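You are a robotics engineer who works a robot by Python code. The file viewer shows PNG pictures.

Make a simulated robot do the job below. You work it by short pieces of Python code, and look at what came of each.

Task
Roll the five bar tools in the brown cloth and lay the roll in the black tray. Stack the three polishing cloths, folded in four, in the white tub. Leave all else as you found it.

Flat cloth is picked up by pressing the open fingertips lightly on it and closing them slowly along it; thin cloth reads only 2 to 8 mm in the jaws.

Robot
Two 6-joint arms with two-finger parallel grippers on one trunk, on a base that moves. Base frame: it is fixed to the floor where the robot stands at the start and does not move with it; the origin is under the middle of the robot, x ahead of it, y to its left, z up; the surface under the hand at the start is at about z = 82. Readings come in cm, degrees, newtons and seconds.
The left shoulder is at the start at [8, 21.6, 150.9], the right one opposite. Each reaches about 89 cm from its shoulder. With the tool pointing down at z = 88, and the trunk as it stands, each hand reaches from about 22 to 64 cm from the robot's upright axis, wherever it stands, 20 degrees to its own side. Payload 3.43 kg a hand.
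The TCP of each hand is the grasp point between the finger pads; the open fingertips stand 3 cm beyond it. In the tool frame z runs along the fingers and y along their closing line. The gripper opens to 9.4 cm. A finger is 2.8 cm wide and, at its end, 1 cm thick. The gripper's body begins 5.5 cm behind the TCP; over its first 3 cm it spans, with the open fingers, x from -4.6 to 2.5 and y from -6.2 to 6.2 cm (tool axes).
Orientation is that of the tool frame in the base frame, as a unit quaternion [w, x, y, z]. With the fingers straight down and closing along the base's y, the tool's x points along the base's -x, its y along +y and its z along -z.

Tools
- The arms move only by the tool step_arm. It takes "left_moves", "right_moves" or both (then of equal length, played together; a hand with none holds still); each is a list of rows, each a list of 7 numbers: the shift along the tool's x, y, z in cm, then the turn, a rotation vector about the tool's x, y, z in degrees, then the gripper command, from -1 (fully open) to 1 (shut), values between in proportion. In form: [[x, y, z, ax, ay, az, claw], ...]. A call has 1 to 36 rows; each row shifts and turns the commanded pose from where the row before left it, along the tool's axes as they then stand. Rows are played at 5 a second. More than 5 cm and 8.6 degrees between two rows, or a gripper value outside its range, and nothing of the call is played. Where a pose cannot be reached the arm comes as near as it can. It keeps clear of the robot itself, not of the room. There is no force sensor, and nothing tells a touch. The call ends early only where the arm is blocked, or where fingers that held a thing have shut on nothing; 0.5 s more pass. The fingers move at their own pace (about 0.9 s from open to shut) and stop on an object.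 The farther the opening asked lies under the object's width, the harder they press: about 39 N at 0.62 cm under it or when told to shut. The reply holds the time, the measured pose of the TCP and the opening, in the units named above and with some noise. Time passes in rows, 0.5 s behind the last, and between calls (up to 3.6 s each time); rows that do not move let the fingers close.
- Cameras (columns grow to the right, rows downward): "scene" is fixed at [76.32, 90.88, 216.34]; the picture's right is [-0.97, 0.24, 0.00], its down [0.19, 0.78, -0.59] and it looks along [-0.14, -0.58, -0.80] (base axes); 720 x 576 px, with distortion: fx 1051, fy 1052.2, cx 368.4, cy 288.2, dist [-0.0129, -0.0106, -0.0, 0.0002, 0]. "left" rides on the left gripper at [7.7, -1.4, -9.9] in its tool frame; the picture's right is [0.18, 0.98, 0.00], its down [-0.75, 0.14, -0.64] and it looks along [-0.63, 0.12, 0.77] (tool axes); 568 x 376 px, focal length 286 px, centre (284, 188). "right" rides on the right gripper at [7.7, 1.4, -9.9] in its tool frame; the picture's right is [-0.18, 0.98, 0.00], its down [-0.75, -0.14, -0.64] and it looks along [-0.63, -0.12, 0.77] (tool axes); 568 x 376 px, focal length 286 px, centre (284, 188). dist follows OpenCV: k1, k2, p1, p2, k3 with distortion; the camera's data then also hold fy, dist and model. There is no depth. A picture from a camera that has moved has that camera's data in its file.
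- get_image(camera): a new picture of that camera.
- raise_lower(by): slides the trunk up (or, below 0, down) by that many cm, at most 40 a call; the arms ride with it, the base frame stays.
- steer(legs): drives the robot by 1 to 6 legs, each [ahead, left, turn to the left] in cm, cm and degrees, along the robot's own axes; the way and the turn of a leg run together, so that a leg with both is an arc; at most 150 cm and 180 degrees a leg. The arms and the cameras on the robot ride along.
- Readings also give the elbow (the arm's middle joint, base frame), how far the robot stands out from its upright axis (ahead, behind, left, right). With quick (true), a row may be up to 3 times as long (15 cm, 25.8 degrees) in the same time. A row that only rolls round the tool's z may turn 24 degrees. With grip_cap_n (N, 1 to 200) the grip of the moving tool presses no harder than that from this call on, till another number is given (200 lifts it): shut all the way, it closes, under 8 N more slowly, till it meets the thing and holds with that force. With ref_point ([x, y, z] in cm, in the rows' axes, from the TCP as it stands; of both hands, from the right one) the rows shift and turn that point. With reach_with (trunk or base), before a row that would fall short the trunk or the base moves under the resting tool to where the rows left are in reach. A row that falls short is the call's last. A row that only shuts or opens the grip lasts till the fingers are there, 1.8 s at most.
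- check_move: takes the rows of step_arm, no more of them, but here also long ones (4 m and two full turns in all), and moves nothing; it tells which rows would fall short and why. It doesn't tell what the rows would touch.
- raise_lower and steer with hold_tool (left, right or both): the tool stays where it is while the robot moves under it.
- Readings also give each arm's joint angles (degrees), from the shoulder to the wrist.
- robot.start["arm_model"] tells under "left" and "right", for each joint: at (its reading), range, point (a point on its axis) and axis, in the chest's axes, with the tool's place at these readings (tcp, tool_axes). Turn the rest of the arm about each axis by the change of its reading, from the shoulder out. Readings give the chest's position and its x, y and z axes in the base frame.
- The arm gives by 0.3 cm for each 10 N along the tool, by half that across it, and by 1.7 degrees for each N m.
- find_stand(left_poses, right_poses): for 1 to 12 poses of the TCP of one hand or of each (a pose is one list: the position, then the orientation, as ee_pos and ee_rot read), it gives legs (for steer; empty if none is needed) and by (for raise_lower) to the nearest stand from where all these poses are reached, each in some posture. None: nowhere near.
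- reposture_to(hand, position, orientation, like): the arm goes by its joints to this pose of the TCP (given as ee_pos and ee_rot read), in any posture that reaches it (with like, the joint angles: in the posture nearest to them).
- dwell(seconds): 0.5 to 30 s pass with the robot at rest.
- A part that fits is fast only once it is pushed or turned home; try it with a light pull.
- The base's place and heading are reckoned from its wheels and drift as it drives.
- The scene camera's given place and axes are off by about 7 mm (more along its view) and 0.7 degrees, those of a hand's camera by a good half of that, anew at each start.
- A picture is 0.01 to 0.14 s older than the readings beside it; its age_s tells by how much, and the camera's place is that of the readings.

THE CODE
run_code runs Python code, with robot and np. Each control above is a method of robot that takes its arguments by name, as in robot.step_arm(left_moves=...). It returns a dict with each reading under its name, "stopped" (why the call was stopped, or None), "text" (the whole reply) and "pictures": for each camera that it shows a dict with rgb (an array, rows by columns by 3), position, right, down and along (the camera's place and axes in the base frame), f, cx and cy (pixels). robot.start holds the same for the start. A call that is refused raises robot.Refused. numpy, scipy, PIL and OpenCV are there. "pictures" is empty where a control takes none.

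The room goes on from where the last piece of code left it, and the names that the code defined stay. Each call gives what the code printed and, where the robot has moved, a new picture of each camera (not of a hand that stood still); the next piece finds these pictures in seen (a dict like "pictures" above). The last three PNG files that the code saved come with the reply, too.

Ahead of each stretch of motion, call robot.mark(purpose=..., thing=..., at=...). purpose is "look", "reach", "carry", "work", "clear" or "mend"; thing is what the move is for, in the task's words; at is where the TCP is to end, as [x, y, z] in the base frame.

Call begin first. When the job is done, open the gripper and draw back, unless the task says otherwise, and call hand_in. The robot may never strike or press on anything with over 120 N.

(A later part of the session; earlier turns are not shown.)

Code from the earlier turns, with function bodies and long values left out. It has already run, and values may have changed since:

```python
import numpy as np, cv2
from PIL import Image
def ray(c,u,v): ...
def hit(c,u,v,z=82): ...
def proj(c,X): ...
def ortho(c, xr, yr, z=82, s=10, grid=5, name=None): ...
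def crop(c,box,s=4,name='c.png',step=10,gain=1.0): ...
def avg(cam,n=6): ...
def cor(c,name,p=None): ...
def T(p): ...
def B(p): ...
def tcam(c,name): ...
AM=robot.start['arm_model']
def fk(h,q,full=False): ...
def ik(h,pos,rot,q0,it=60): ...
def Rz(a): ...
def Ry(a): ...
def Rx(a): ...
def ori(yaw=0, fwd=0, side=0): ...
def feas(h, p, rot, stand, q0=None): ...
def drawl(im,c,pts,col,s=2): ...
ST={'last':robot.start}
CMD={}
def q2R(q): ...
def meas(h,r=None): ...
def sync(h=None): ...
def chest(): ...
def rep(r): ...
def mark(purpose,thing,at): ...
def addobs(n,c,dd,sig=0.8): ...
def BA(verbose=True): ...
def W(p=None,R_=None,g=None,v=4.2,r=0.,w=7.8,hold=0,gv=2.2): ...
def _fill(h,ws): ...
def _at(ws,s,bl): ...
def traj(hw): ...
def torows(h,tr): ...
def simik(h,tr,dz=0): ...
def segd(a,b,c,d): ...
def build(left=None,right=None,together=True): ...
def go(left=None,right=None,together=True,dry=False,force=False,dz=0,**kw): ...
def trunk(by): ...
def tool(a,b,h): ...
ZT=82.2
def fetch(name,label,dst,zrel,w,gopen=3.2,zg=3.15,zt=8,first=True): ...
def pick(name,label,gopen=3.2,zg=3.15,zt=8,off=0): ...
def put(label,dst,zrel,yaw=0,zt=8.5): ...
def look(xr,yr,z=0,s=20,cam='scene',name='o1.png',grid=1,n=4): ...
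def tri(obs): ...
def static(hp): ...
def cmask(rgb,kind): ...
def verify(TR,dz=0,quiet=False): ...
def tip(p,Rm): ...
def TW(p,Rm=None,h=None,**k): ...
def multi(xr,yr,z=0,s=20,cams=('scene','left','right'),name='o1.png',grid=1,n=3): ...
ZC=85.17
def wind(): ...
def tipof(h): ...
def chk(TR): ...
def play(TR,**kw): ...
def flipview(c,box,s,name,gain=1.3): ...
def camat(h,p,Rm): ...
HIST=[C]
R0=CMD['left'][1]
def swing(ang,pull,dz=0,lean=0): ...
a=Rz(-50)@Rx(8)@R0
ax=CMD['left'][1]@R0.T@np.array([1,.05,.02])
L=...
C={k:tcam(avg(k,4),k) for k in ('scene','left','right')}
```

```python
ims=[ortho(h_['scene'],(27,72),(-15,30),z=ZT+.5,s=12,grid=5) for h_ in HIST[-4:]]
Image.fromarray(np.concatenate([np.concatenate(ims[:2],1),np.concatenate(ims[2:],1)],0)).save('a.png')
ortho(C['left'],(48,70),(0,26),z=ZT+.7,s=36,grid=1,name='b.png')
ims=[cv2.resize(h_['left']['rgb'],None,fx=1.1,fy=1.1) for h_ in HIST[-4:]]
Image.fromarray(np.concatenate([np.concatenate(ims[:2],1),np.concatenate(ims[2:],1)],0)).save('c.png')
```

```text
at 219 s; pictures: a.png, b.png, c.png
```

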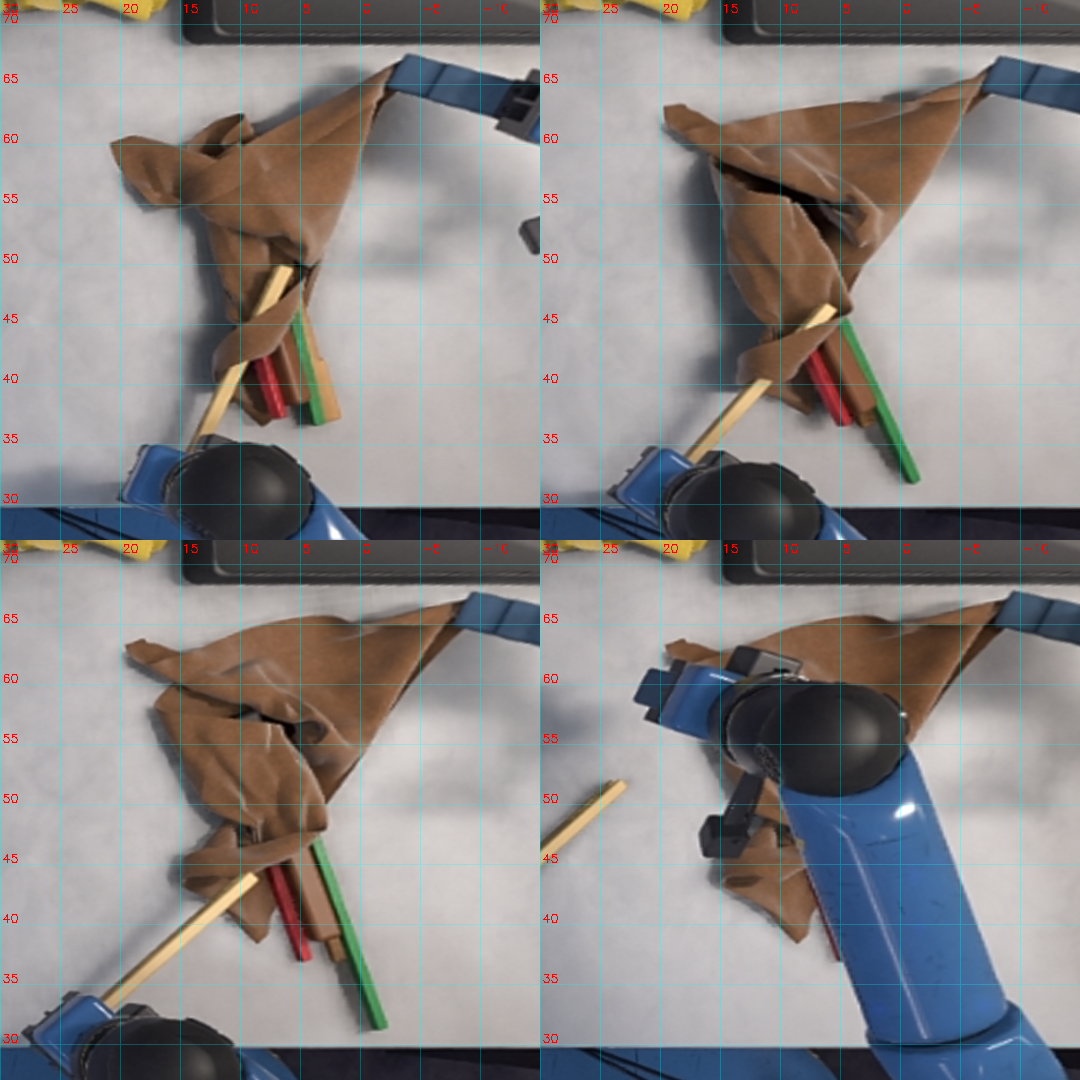

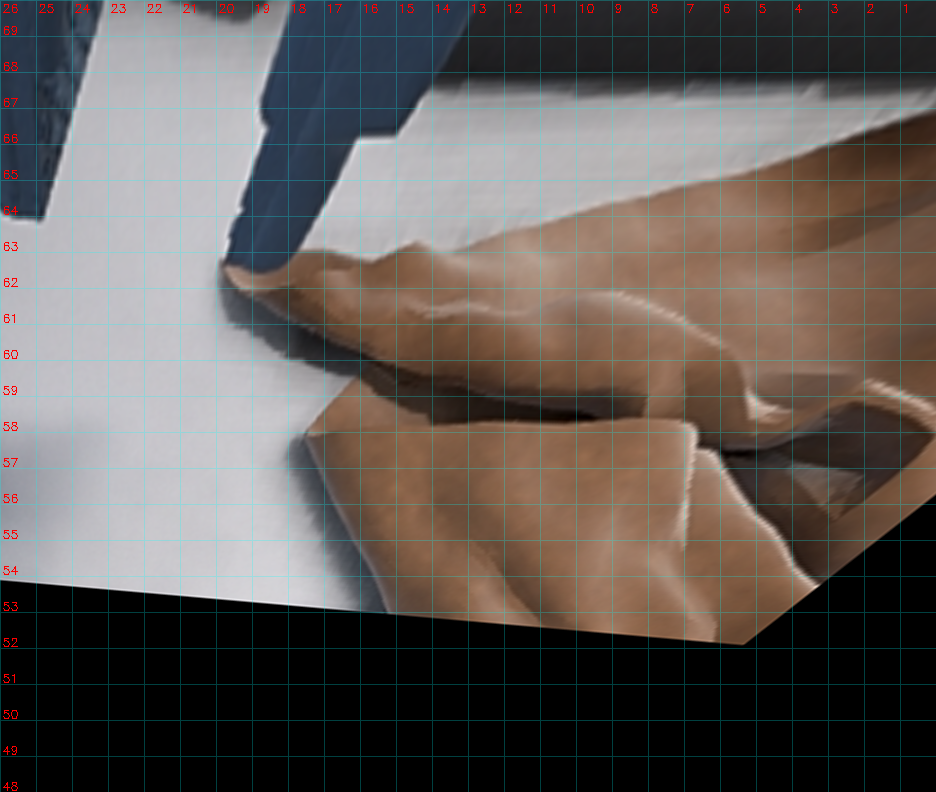

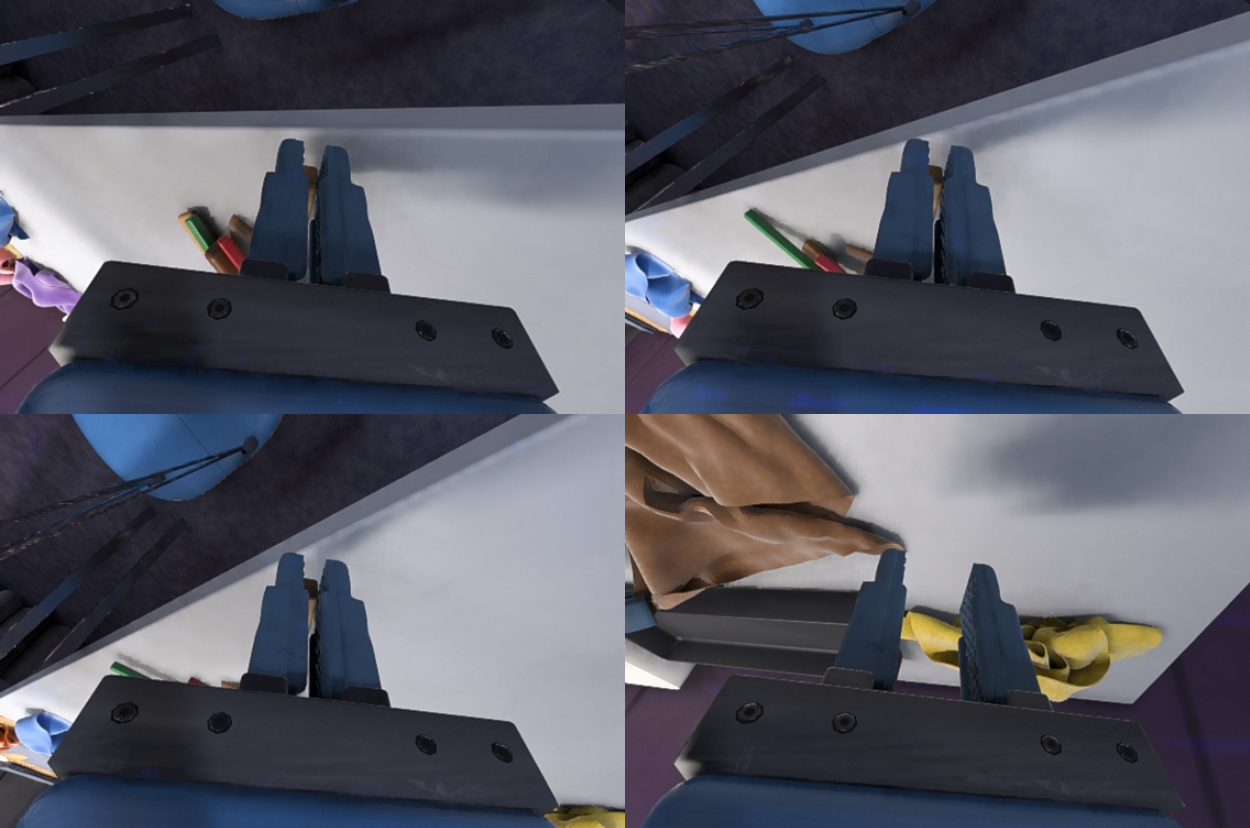

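```python
print(AM['left']['range'] if 'range' in AM['left'] else AM['left'].keys())
for yaw in(-111,69):
    print(yaw)
    TR=go(left=[W((62.3,17.9,ZC+3.5),ori(yaw),g=3.6,r=2,w=8.2),W((62.3,17.9,ZC-.05),v=1.5)],dry=True); chk(TR)
for yl in(-111,-90,69):
  for (u,h,f) in[(64,15,20),(64,28,45),(62,42,65),(40,42,50)]:
    print('yaw',yl,u,h,f)
    Rl=ori(yl,f); Rr_=ori(90,f)
    static({'left':(tip((u,20,ZT+h),Rl),Rl,0),'right':(tip((u,-7,ZT+h),Rr_),Rr_,0)})
```

```text
[[-107.0, 107.0], [-66.0, 124.0], [0.0, 0.0], [2.0, 147.0], [-164.0, 164.0], [-115.0, 115.0], [-172.0, 172.0]]
-111
left rows 15 ik miss 0.02cm 0.0deg @14 max dq 7 j6 min -94 j4 min 54 elbow zmin 110 body low 8.4 qend [13, 28, 0, 54, 0, -82, -123]
arm-arm clearance 15.7 @14
every row is in reach
69
left rows 14 ik miss 0.02cm 0.0deg @13 max dq 9 j6 min -91 j4 min 54 elbow zmin 110 body low 8.4 qend [13, 28, 0, 54, 0, -82, 57]
arm-arm clearance 12.2 @11
every row is in reach
yaw -111 64 15 20
left rows 6 ik miss 0.00cm 0.0deg @0 max dq 0 j6 min -93 j4 min 94 elbow zmin 111 body low 20.4 qend [17, 19, 0, 94, 6, -93, -126]
right rows 6 ik miss 0.00cm 0.0deg @0 max dq 0 j6 min -89 j4 min 76 elbow zmin 114 body low 20.9 qend [-34, 30, 0, 76, -11, -89, -58]
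arm-arm clearance 16.8 @0
yaw -111 64 28 45
left rows 6 ik miss 0.00cm 0.0deg @0 max dq 0 j6 min -87 j4 min 118 elbow zmin 109 body low 28.8 qend [21, 12, 0, 118, 14, -87, -126]
right rows 6 ik miss 0.00cm 0.0deg @0 max dq 0 j6 min -87 j4 min 101 elbow zmin 112 body low 29.6 qend [-40, 23, 0, 101, -27, -87, -58]
arm-arm clearance 16.8 @0
yaw -111 62 42 65
left rows 6 ik miss 0.01cm 0.0deg @0 max dq 0 j6 min -85 j4 min 135 elbow zmin 109 body low 38.9 qend [25, 12, 0, 135, 22, -85, -124]
right rows 6 ik miss 0.00cm 0.0deg @0 max dq 0 j6 min -85 j4 min 117 elbow zmin 112 body low 40.0 qend [-46, 24, 0, 117, -40, -85, -63]
arm-arm clearance 16.8 @0
yaw -111 40 42 50
left rows 6 ik miss 5.73cm 14.3deg @1 max dq 0 j6 min -115 j4 min 147 elbow zmin 108 body low 41.8 qend [61, 7, 0, 147, 63, -115, -129]
right rows 6 ik miss 0.63cm 4.2deg @4 max dq 0 j6 min -115 j4 min 139 elbow zmin 110 body low 42.7 qend [-72, 17, 0, 139, -57, -115, -64]
arm-arm clearance 7.9 @1
yaw -90 64 15 20
left rows 6 ik miss 0.00cm 0.0deg @0 max dq 0 j6 min -93 j4 min 94 elbow zmin 111 body low 20.9 qend [17, 19, 0, 94, 6, -93, -105]
right rows 6 ik miss 0.00cm 0.0deg @0 max dq 0 j6 min -89 j4 min 76 elbow zmin 114 body low 20.9 qend [-34, 30, 0, 76, -11, -89, -58]
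arm-arm clearance 17.5 @0
yaw -90 64 28 45
left rows 6 ik miss 0.01cm 0.0deg @0 max dq 0 j6 min -87 j4 min 118 elbow zmin 109 body low 29.6 qend [21, 12, 0, 118, 14, -87, -105]
right rows 6 ik miss 0.00cm 0.0deg @0 max dq 0 j6 min -87 j4 min 101 elbow zmin 112 body low 29.6 qend [-40, 23, 0, 101, -27, -87, -58]
arm-arm clearance 17.5 @0
yaw -90 62 42 65
left rows 6 ik miss 0.01cm 0.0deg @0 max dq 0 j6 min -85 j4 min 135 elbow zmin 109 body low 40.0 qend [25, 12, 0, 135, 22, -85, -103]
right rows 6 ik miss 0.00cm 0.0deg @0 max dq 0 j6 min -85 j4 min 117 elbow zmin 112 body low 40.0 qend [-46, 24, 0, 117, -40, -85, -63]
arm-arm clearance 17.8 @0
yaw -90 40 42 50
left rows 6 ik miss 5.73cm 14.3deg @2 max dq 0 j6 min -115 j4 min 147 elbow zmin 108 body low 42.7 qend [61, 7, 0, 147, 63, -115, -108]
right rows 6 ik miss 0.63cm 4.2deg @4 max dq 0 j6 min -115 j4 min 139 elbow zmin 110 body low 42.7 qend [-72, 17, 0, 139, -57, -115, -64]
arm-arm clearance 7.9 @2
yaw 69 64 15 20
left rows 6 ik miss 0.00cm 0.0deg @0 max dq 0 j6 min -93 j4 min 94 elbow zmin 111 body low 20.7 qend [17, 19, 0, 94, 6, -93, 54]
right rows 6 ik miss 0.00cm 0.0deg @0 max dq 0 j6 min -89 j4 min 76 elbow zmin 114 body low 20.9 qend [-34, 30, 0, 76, -11, -89, -58]
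arm-arm clearance 13.3 @0
yaw 69 64 28 45
left rows 6 ik miss 0.00cm 0.0deg @0 max dq 0 j6 min -87 j4 min 118 elbow zmin 109 body low 29.3 qend [21, 12, 0, 118, 14, -87, 54]
right rows 6 ik miss 0.00cm 0.0deg @0 max dq 0 j6 min -87 j4 min 101 elbow zmin 112 body low 29.6 qend [-40, 23, 0, 101, -27, -87, -58]
arm-arm clearance 13.3 @0
yaw 69 62 42 65
left rows 6 ik miss 0.00cm 0.0deg @0 max dq 0 j6 min -85 j4 min 135 elbow zmin 109 body low 39.5 qend [25, 13, 0, 135, 22, -85, 56]
right rows 6 ik miss 0.00cm 0.0deg @0 max dq 0 j6 min -85 j4 min 117 elbow zmin 112 body low 40.0 qend [-46, 24, 0, 117, -40, -85, -63]
arm-arm clearance 13.3 @0
yaw 69 40 42 50
left rows 6 ik miss 5.72cm 14.3deg @3 max dq 0 j6 min -115 j4 min 147 elbow zmin 108 body low 42.3 qend [61, 7, 0, 147, 63, -115, 51]
right rows 6 ik miss 0.63cm 4.2deg @4 max dq 0 j6 min -115 j4 min 139 elbow zmin 110 body low 42.7 qend [-72, 17, 0, 139, -57, -115, -64]
arm-arm clearance 7.9 @2
at 219 s; pictures: scene
```

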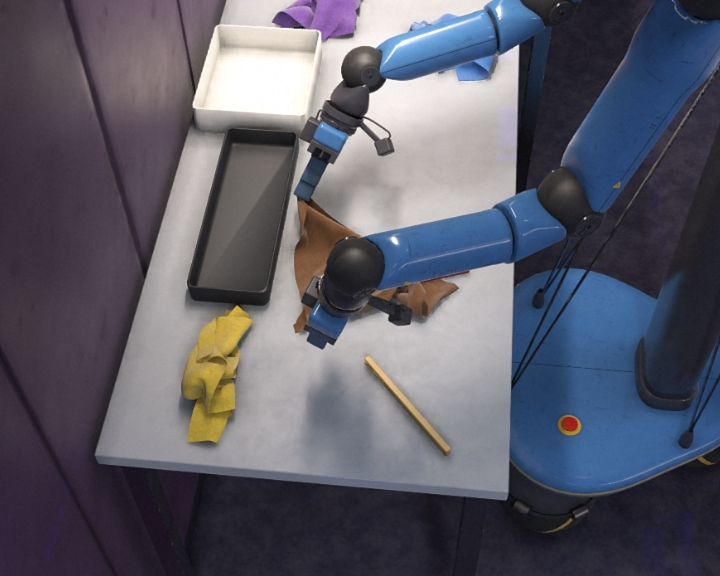

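```python
mark('mend','brown cloth',(62.3,17.9,ZC))
go(left=[W((62.3,17.9,ZC+2.5),ori(-111),g=3.6,w=8.2)])
C=multi((52,68),(8,25),z=.6,s=36,cams=('scene','left')); HIST.append(C)
```

```text
t=222.1 stopped=None chest=143.8
 left [62.43 18.06 87.7 ] z[ 0. -0. -1.] gap 3.59 err [0.13 0.16 0.03] 0.2deg q[13, 28, 0, 60, 0, -87, -123]
 right [64.04 -5.86 89.47] z[ 0.41  0.52 -0.75] gap 0.21 err [-0.04 -0.03 -0.  ] 0.4deg q[-24, 22, 0, 63, 24, -50, 22]
at 222 s; pictures: scene, left, o1.png
```

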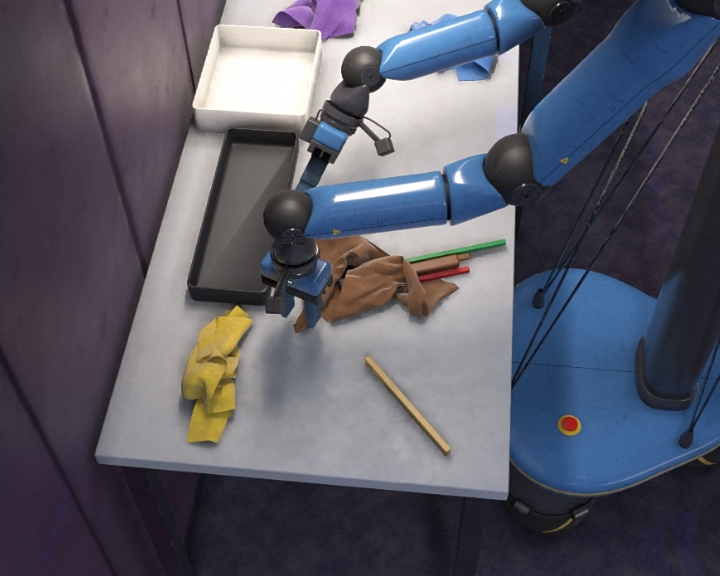

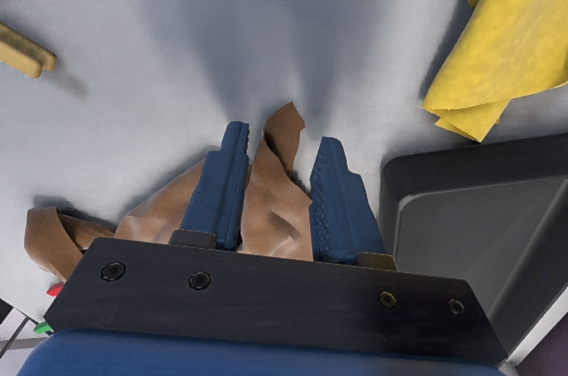

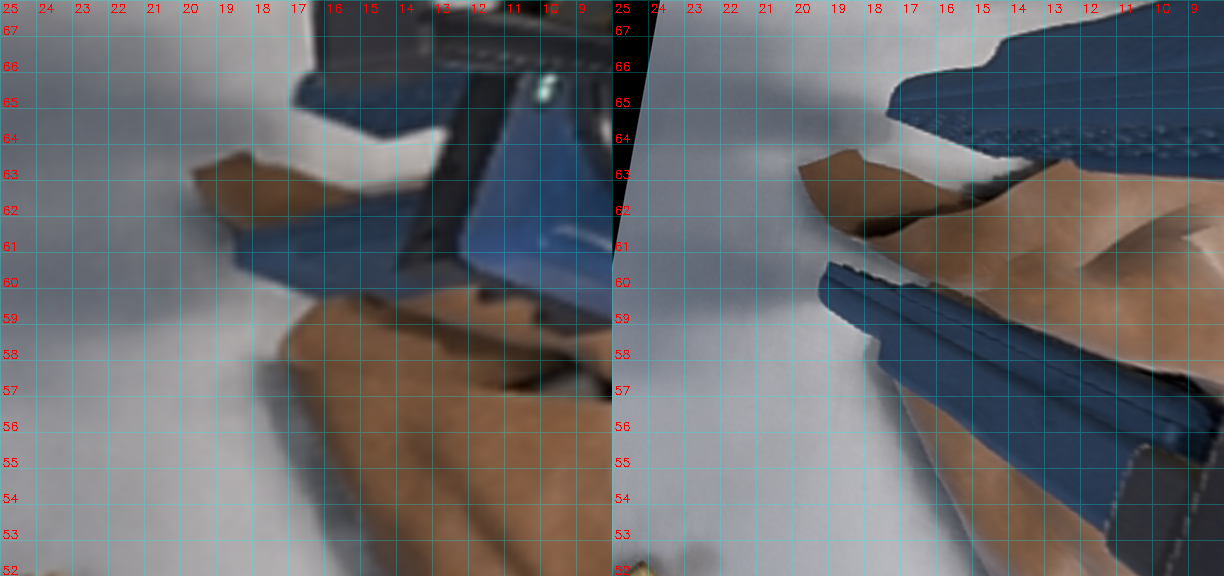

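```python
r=go(left=[W((62.3,17.7,ZC-.05),v=1.4),W(g=0,gv=1.0,hold=2)])
print(r['left_finger_gap'])
```

```text
t=230.6 stopped=None chest=143.8
 left [62.44 17.86 85.16] z[-0. -0. -1.] gap 0.21 err [0.14 0.16 0.04] 0.2deg q[12, 29, 0, 53, 0, -82, -123]
 right [64.04 -5.86 89.47] z[ 0.41  0.52 -0.75] gap 0.21 err [-0.04 -0.03 -0.  ] 0.4deg q[-24, 22, 0, 63, 23, -50, 22]
0.21
at 231 s; pictures: scene, left
```

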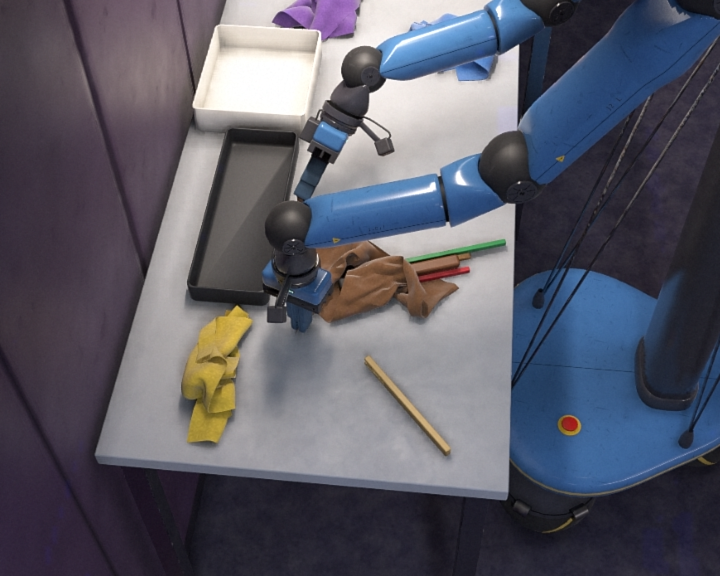

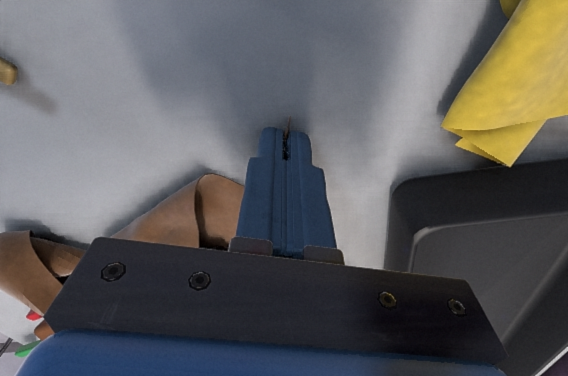

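```python
mark('mend','brown cloth',(63,7,ZT+22))
Rl=ori(-100,30); Rr_=ori(90,30)
r=go(left=[TW((65,19.5,ZT+10),ori(-105,10),v=2,r=4),TW((66,20,ZT+21),Rl,v=2)],right=[TW((66,-4.3,ZT+11),ori(50,25,15),v=2,r=4),TW((66,-4.5,ZT+21),Rr_,v=2)])
C=multi((27,72),(-15,30),z=.6,s=14,cams=('scene',),grid=5); HIST.append(C)
```

```text
t=234.2 stopped=None chest=143.8
 left [ 64.58  20.1  105.83] z[ 0.5  -0.   -0.87] gap 0.23 err [0.08 0.1  0.03] 0.3deg q[18, 19, 0, 102, 9, -92, -115]
 right [ 64.42  -4.59 105.77] z[ 0.5   0.   -0.87] gap 0.21 err [-0.08 -0.09 -0.03] 0.1deg q[-37, 31, 0, 81, -18, -88, -56]
at 235 s; pictures: scene, right, left, o1.png
```

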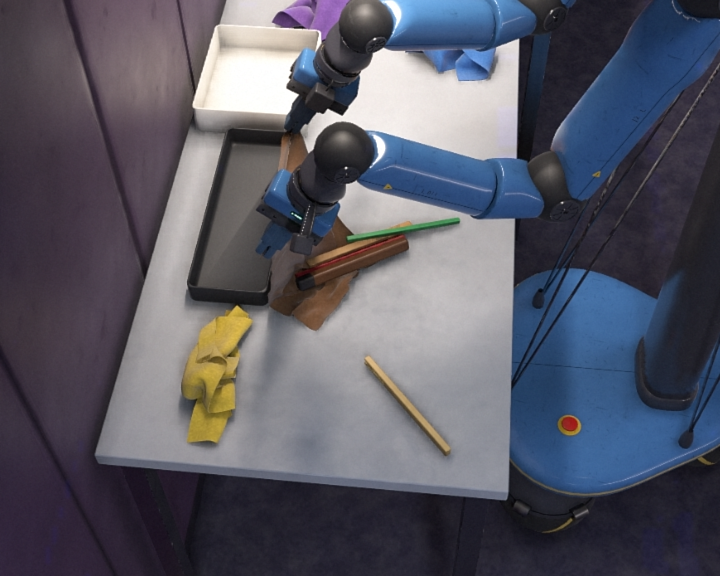

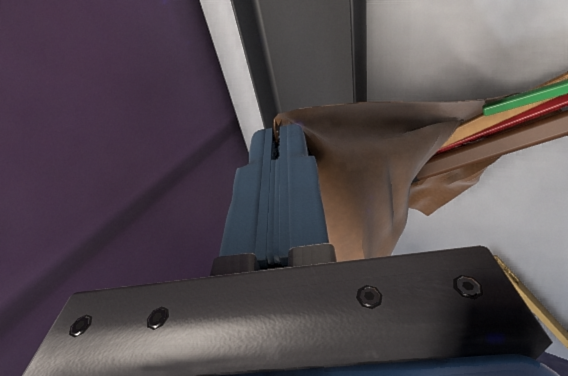

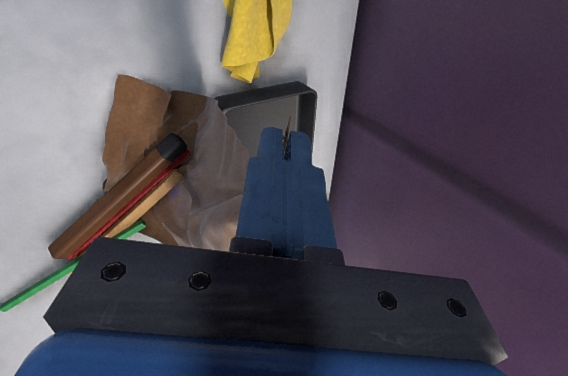

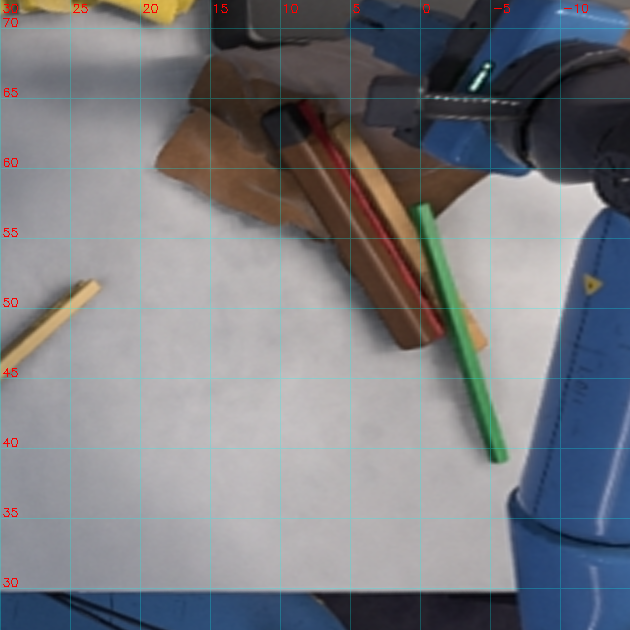

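```python
mark('mend','brown cloth',(66,11,ZT+42))
r=go(left=[TW((69,24,ZT+30),ori(-100,45),v=2.2,r=5),TW((69,24.5,ZT+41),ori(-100,58),v=2.5)],right=[TW((69,-1.3,ZT+30),ori(90,45),v=2.2,r=5),TW((69,-1.3,ZT+41),ori(90,58),v=2.5)])
C=multi((27,72),(-15,30),z=.6,s=14,cams=('scene',),grid=5); HIST.append(C)
```

```text
t=236.9 stopped=None chest=143.8
 left [ 66.56  24.66 124.94] z[ 0.85 -0.01 -0.53] gap 0.21 err [0.11 0.16 0.15] 0.4deg q[26, 26, 0, 117, 22, -88, -115]
 right [ 66.34  -1.3  124.86] z[ 0.85  0.01 -0.53] gap 0.18 err [-0.12  0.    0.07] 0.5deg q[-43, 37, 0, 95, -35, -84, -59]
at 238 s; pictures: scene, right, left, o1.png
```

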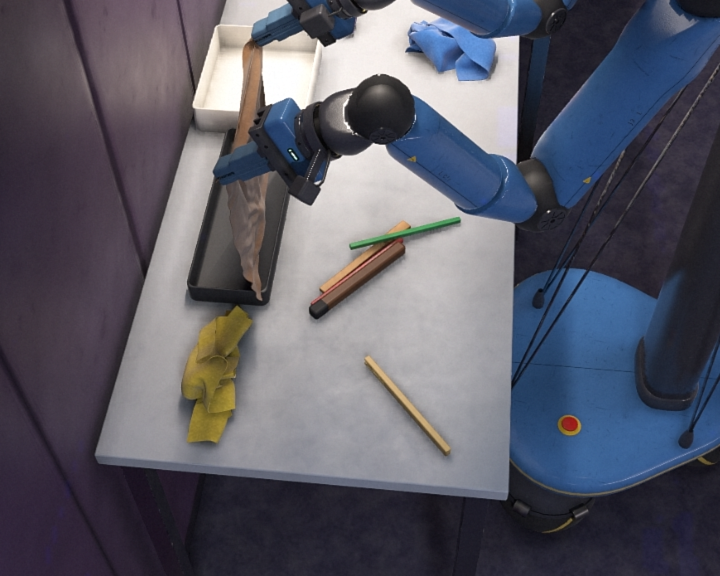

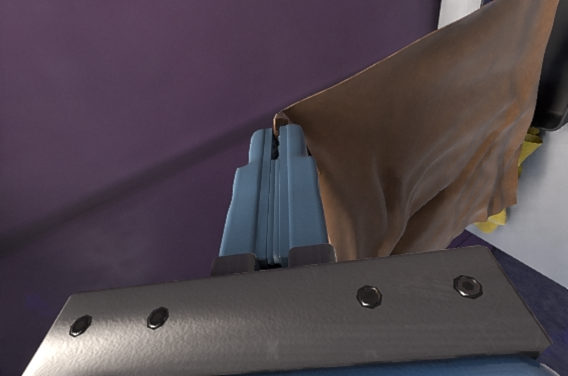

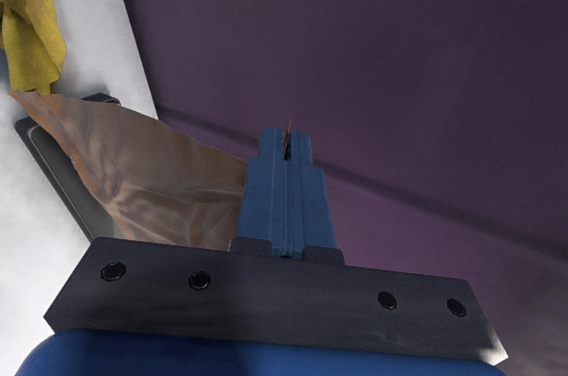

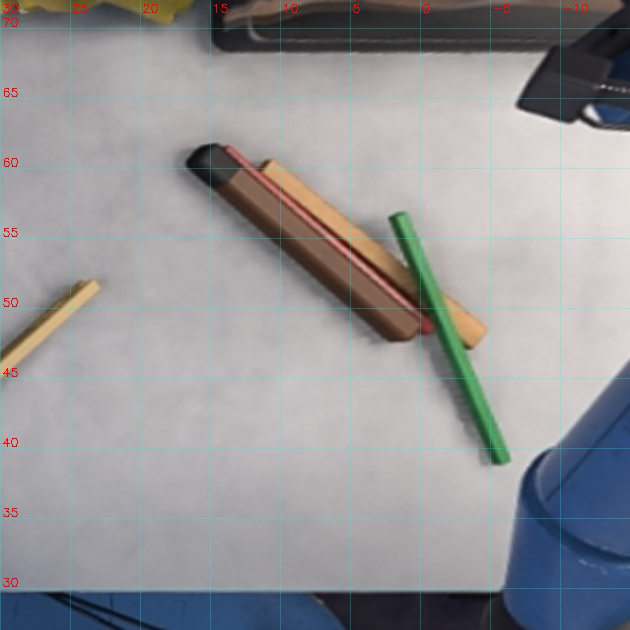

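```python
C={k:tcam(avg(k,3),k) for k in ('scene','left','right')}
print(tri([(C['left'],(10,92)),(C['scene'],(262,301))]))
crop(C['scene'],(200,20,310,320),3,'a.png',gain=1.3)
# view in the hanging plane from the right camera
def plane(c,u,vr,zr,s=16):
    vs=np.arange(vr[1],vr[0],-1/s); zs=np.arange(zr[1],zr[0],-1/s); Zz,Vv=np.meshgrid(zs,vs,indexing='ij')
    uv=proj(c,np.stack([np.full_like(Vv,u),Vv,Zz+ZT],-1)).astype(np.float32)
    return cv2.remap(np.ascontiguousarray(c['rgb']),uv[...,0],uv[...,1],cv2.INTER_CUBIC)
crop(C['right'],(250,0,568,260),3,'b.png',gain=1.4)
for u,yl,yr in[(31,-90,90),(31,-45,45),(29,-90,90)]:
    for f in(0,-20):
        Rl=ori(yl,f);Rr_=ori(yr,f); print(u,yl,f)
        static({'left':(tip((u,-10,ZT+.5),Rl),Rl,0),'right':(tip((u,-36,ZT+.5),Rr_),Rr_,0)})
```

```text
(array([67.21, 21.82, 93.5 ]), [[-2.6, 0.4], [-1.3, -0.4]])
31 -90 0
left rows 6 ik miss 0.00cm 0.0deg @0 max dq 0 j6 min -93 j4 min 110 elbow zmin 108 body low 9.0 qend [-41, -16, 0, 110, 0, -93, -48]
right rows 6 ik miss 0.01cm 0.0deg @0 max dq 0 j6 min -90 j4 min 117 elbow zmin 110 body low 9.0 qend [-1, -26, 0, 117, 0, -90, -89]
arm-arm clearance 17.0 @0
31 -90 -20
left rows 6 ik miss 0.00cm 0.0deg @0 max dq 0 j6 min -109 j4 min 98 elbow zmin 107 body low 6.4 qend [-32, -6, 0, 98, 11, -109, -56]
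right rows 6 ik miss 0.00cm 0.0deg @0 max dq 0 j6 min -111 j4 min 105 elbow zmin 108 body low 6.4 qend [-1, -13, 0, 105, 0, -111, -89]
arm-arm clearance 17.0 @0
31 -45 0
left rows 6 ik miss 0.00cm 0.0deg @0 max dq 0 j6 min -93 j4 min 110 elbow zmin 108 body low 9.0 qend [-41, -16, 0, 110, 0, -93, -3]
right rows 6 ik miss 0.01cm 0.0deg @0 max dq 0 j6 min -90 j4 min 117 elbow zmin 110 body low 9.0 qend [-1, -26, 0, 117, 0, -90, -44]
arm-arm clearance 12.6 @0
31 -45 -20
left rows 6 ik miss 0.00cm 0.0deg @0 max dq 0 j6 min -109 j4 min 98 elbow zmin 107 body low 5.9 qend [-32, -6, 0, 98, 11, -109, -11]
right rows 6 ik miss 0.00cm 0.0deg @0 max dq 0 j6 min -111 j4 min 105 elbow zmin 108 body low 5.9 qend [-1, -13, 0, 105, 0, -111, -44]
arm-arm clearance 12.6 @0
29 -90 0
left rows 6 ik miss 0.00cm 0.0deg @0 max dq 0 j6 min -93 j4 min 111 elbow zmin 108 body low 9.0 qend [-45, -18, 0, 111, 0, -93, -45]
right rows 6 ik miss 0.02cm 0.0deg @0 max dq 0 j6 min -89 j4 min 118 elbow zmin 110 body low 9.0 qend [-1, -29, 0, 118, 0, -89, -89]
arm-arm clearance 17.0 @0
29 -90 -20
left rows 6 ik miss 0.01cm 0.0deg @0 max dq 0 j6 min -108 j4 min 100 elbow zmin 107 body low 6.4 qend [-34, -9, 0, 100, 12, -108, -54]
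right rows 6 ik miss 0.00cm 0.0deg @0 max dq 0 j6 min -111 j4 min 107 elbow zmin 108 body low 6.4 qend [-1, -16, 0, 107, 0, -111, -89]
arm-arm clearance 17.0 @0
at 239 s; pictures: a.png, b.png
```

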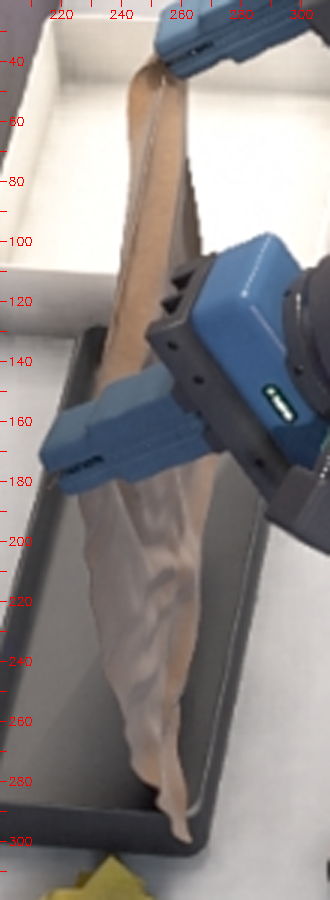

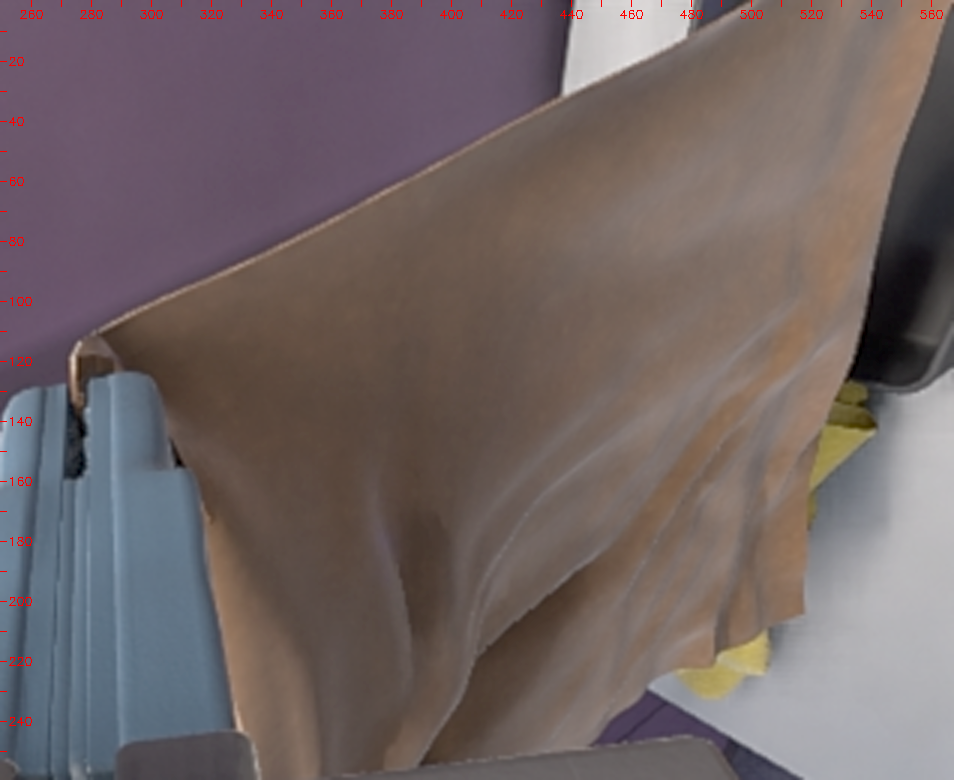

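```python
print(tri([(C['left'],(10,92)),(C['scene'],(262,301)),(C['right'],(517,204))]))
print(tipof('left'),tipof('right'))
a=plane(C['right'],68.5,(-10,32),(0,45)); b=plane(C['left'],68.5,(-10,32),(0,45))
im=np.concatenate([a,b],1); im=(255*(im/255.)**(1/1.4)).astype(np.uint8); Image.fromarray(im).save('a.png')
crop(C['left'],(0,40,300,290),3,'b.png',gain=1.4)
```

```text
(array([67.09, 21.86, 93.55]), [[-4.1, 0.5], [-0.6, -0.3], [-1.9, -0.7]])
[ 69.   24.5 123.2] [ 69.   -1.3 123.2]
at 239 s; pictures: a.png, b.png
```

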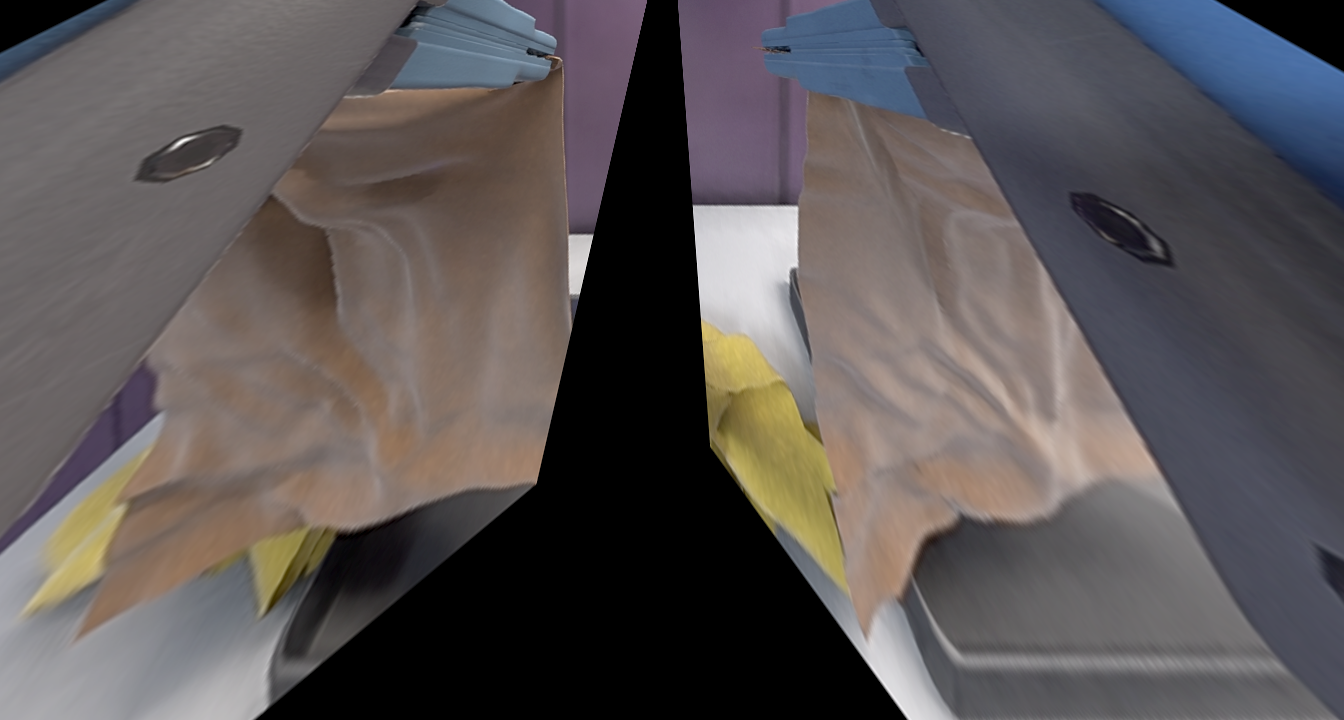

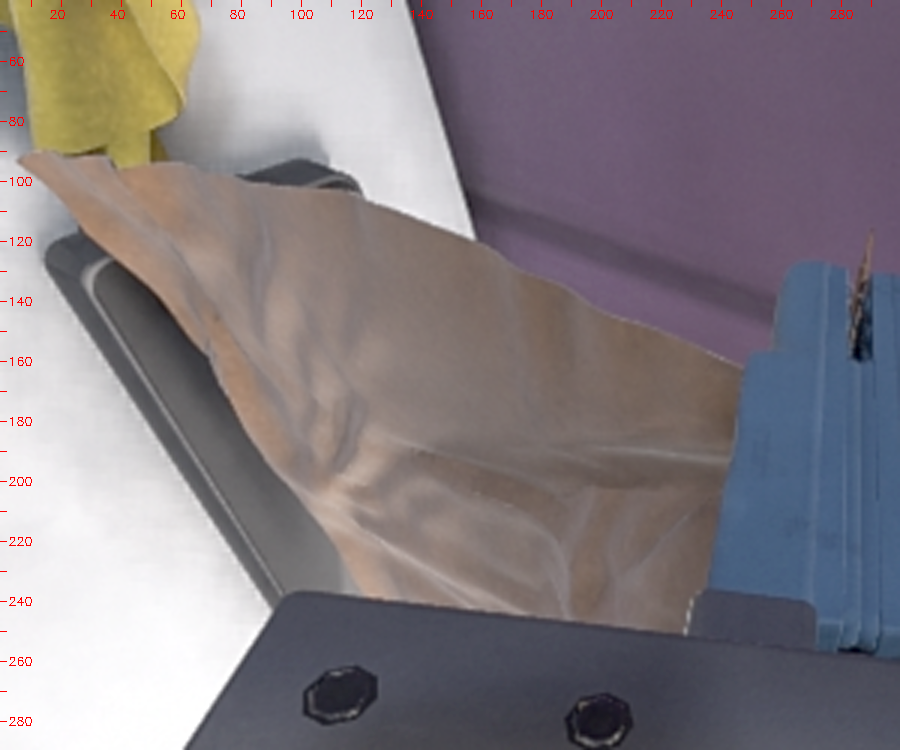

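```python
vc=-23.; hw=13.1
PATH=[(66,-8,41,55,8),(63,vc,35,45,6),(52,vc,24,30,6),(42,vc,13,12,6),(34.5,vc,4,0,2),(32,vc,.5,0,0)]
YL=[-100,-95,-85,-70,-55,-50]
Lw=[TW((u,v+hw,ZT+h),ori(y,f),r=r_,v=(4.2 if i<2 else 3.2 if i<5 else 1.5)) for i,((u,v,h,f,r_),y) in enumerate(zip(PATH,YL))]
Rw=[TW((u,v-hw,ZT+h),ori(90,f),r=r_,v=(4.2 if i<2 else 3.2 if i<5 else 1.5)) for i,(u,v,h,f,r_) in enumerate(PATH)]
TR=go(left=Lw,right=Rw,dry=True); chk(TR)
print([round(np.linalg.norm((a[0]+3*a[1][:,2])-(b[0]+3*b[1][:,2])),1) for a,b in zip(TR['left'],TR['right'])])
```

```text
left rows 25 ik miss 0.01cm 0.0deg @24 max dq 7 j6 min -107 j4 min 109 elbow zmin 107 body low 9.0 qend [-40, -15, 0, 109, 0, -94, -10]
right rows 25 ik miss 0.01cm 0.0deg @24 max dq 7 j6 min -104 j4 min 99 elbow zmin 107 body low 9.0 qend [-1, -25, 0, 116, 0, -91, -90]
arm-arm clearance 15.2 @24
every row is in reach
[np.float64(25.8), np.float64(25.9), np.float64(26.0), np.float64(26.1), np.float64(26.2), np.float64(26.2), np.float64(26.2), np.float64(26.2), np.float64(26.2), np.float64(26.2), np.float64(26.2), np.float64(26.2), np.float64(26.2), np.float64(26.2), np.float64(26.2), np.float64(26.2), np.float64(26.2), np.float64(26.2), np.float64(26.2), np.float64(26.2), np.float64(26.2), np.float64(26.2), np.float64(26.2), np.float64(26.2), np.float64(26.2)]
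at 239 s; pictures: scene
```

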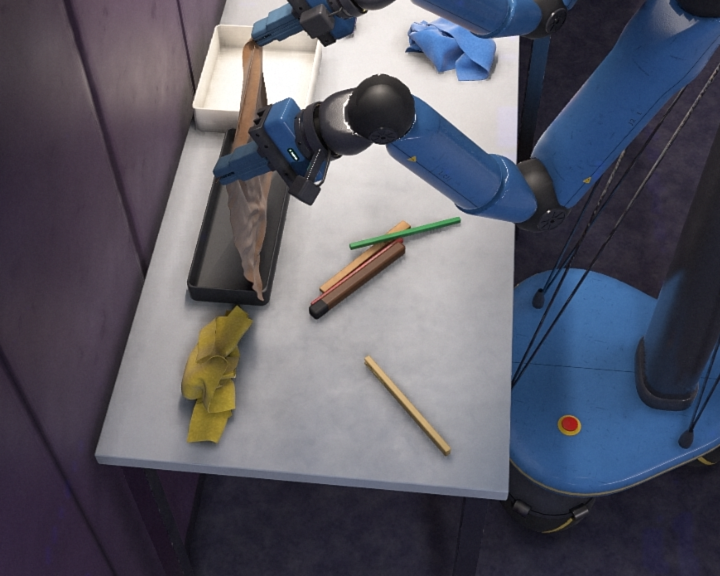

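```python
hw=12.95
Lw=[TW((u,v+hw,ZT+h),ori(y,f),r=r_,v=(4.2 if i<2 else 3.2 if i<5 else 1.5)) for i,((u,v,h,f,r_),y) in enumerate(zip(PATH,YL))]
Rw=[TW((u,v-hw,ZT+h),ori(90,f),r=r_,v=(4.2 if i<2 else 3.2 if i<5 else 1.5)) for i,(u,v,h,f,r_) in enumerate(PATH)]
mark('mend','brown cloth',(32,vc,ZT+3.5))
go(left=Lw,right=Rw)
C=multi((25,72),(-45,5),z=.4,s=12,cams=('scene','left','right'),grid=5); HIST.append(C)
```

```text
t=244.7 stopped=None chest=143.8
 left [ 32.19 -10.08  85.87] z[ 0.01 -0.01 -1.  ] gap 0.21 err [ 0.19 -0.03  0.17] 0.7deg q[-40, -15, 0, 109, 0, -93, -10]
 right [ 31.97 -35.85  85.8 ] z[ 0.01  0.01 -1.  ] gap 0.21 err [-0.03  0.1   0.1 ] 0.5deg q[-1, -25, 0, 116, 0, -91, -89]
at 245 s; pictures: scene, right, left, o1.png
```

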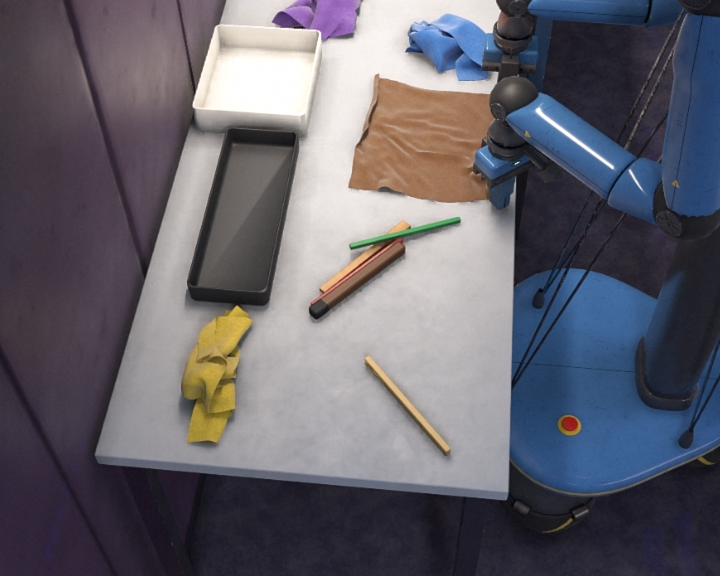

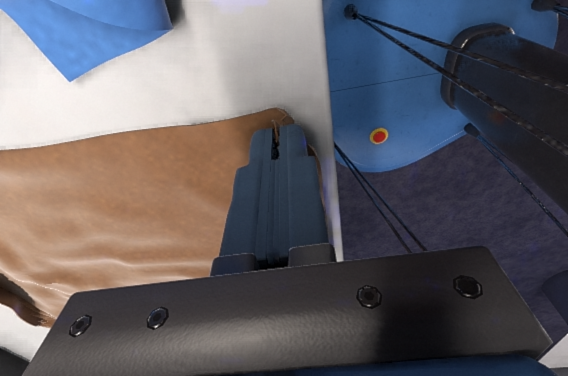

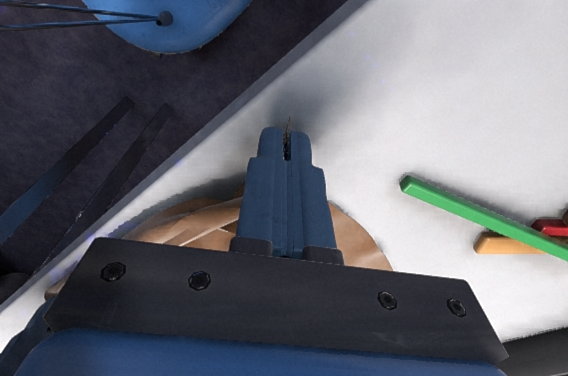

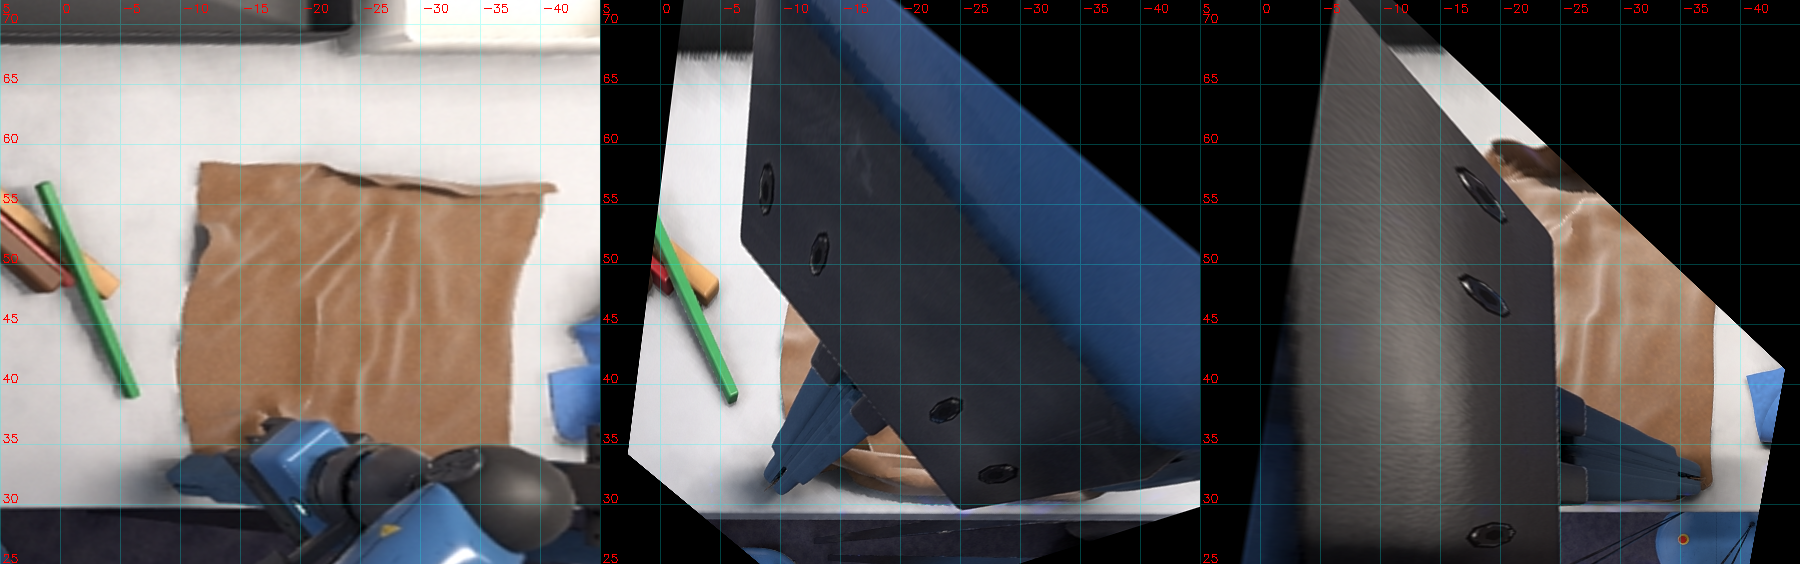

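```python
C={k:tcam(avg(k,8),k) for k in ('scene','left','right')}
crop(C['scene'],(335,60,525,220),6,'a.png',gain=1.1)
crop(C['left'],(30,100,420,320),3,'b.png',gain=1.3)
crop(C['right'],(0,80,360,350),3,'c.png',gain=1.0)
```

```text
at 245 s; pictures: a.png, b.png, c.png
```

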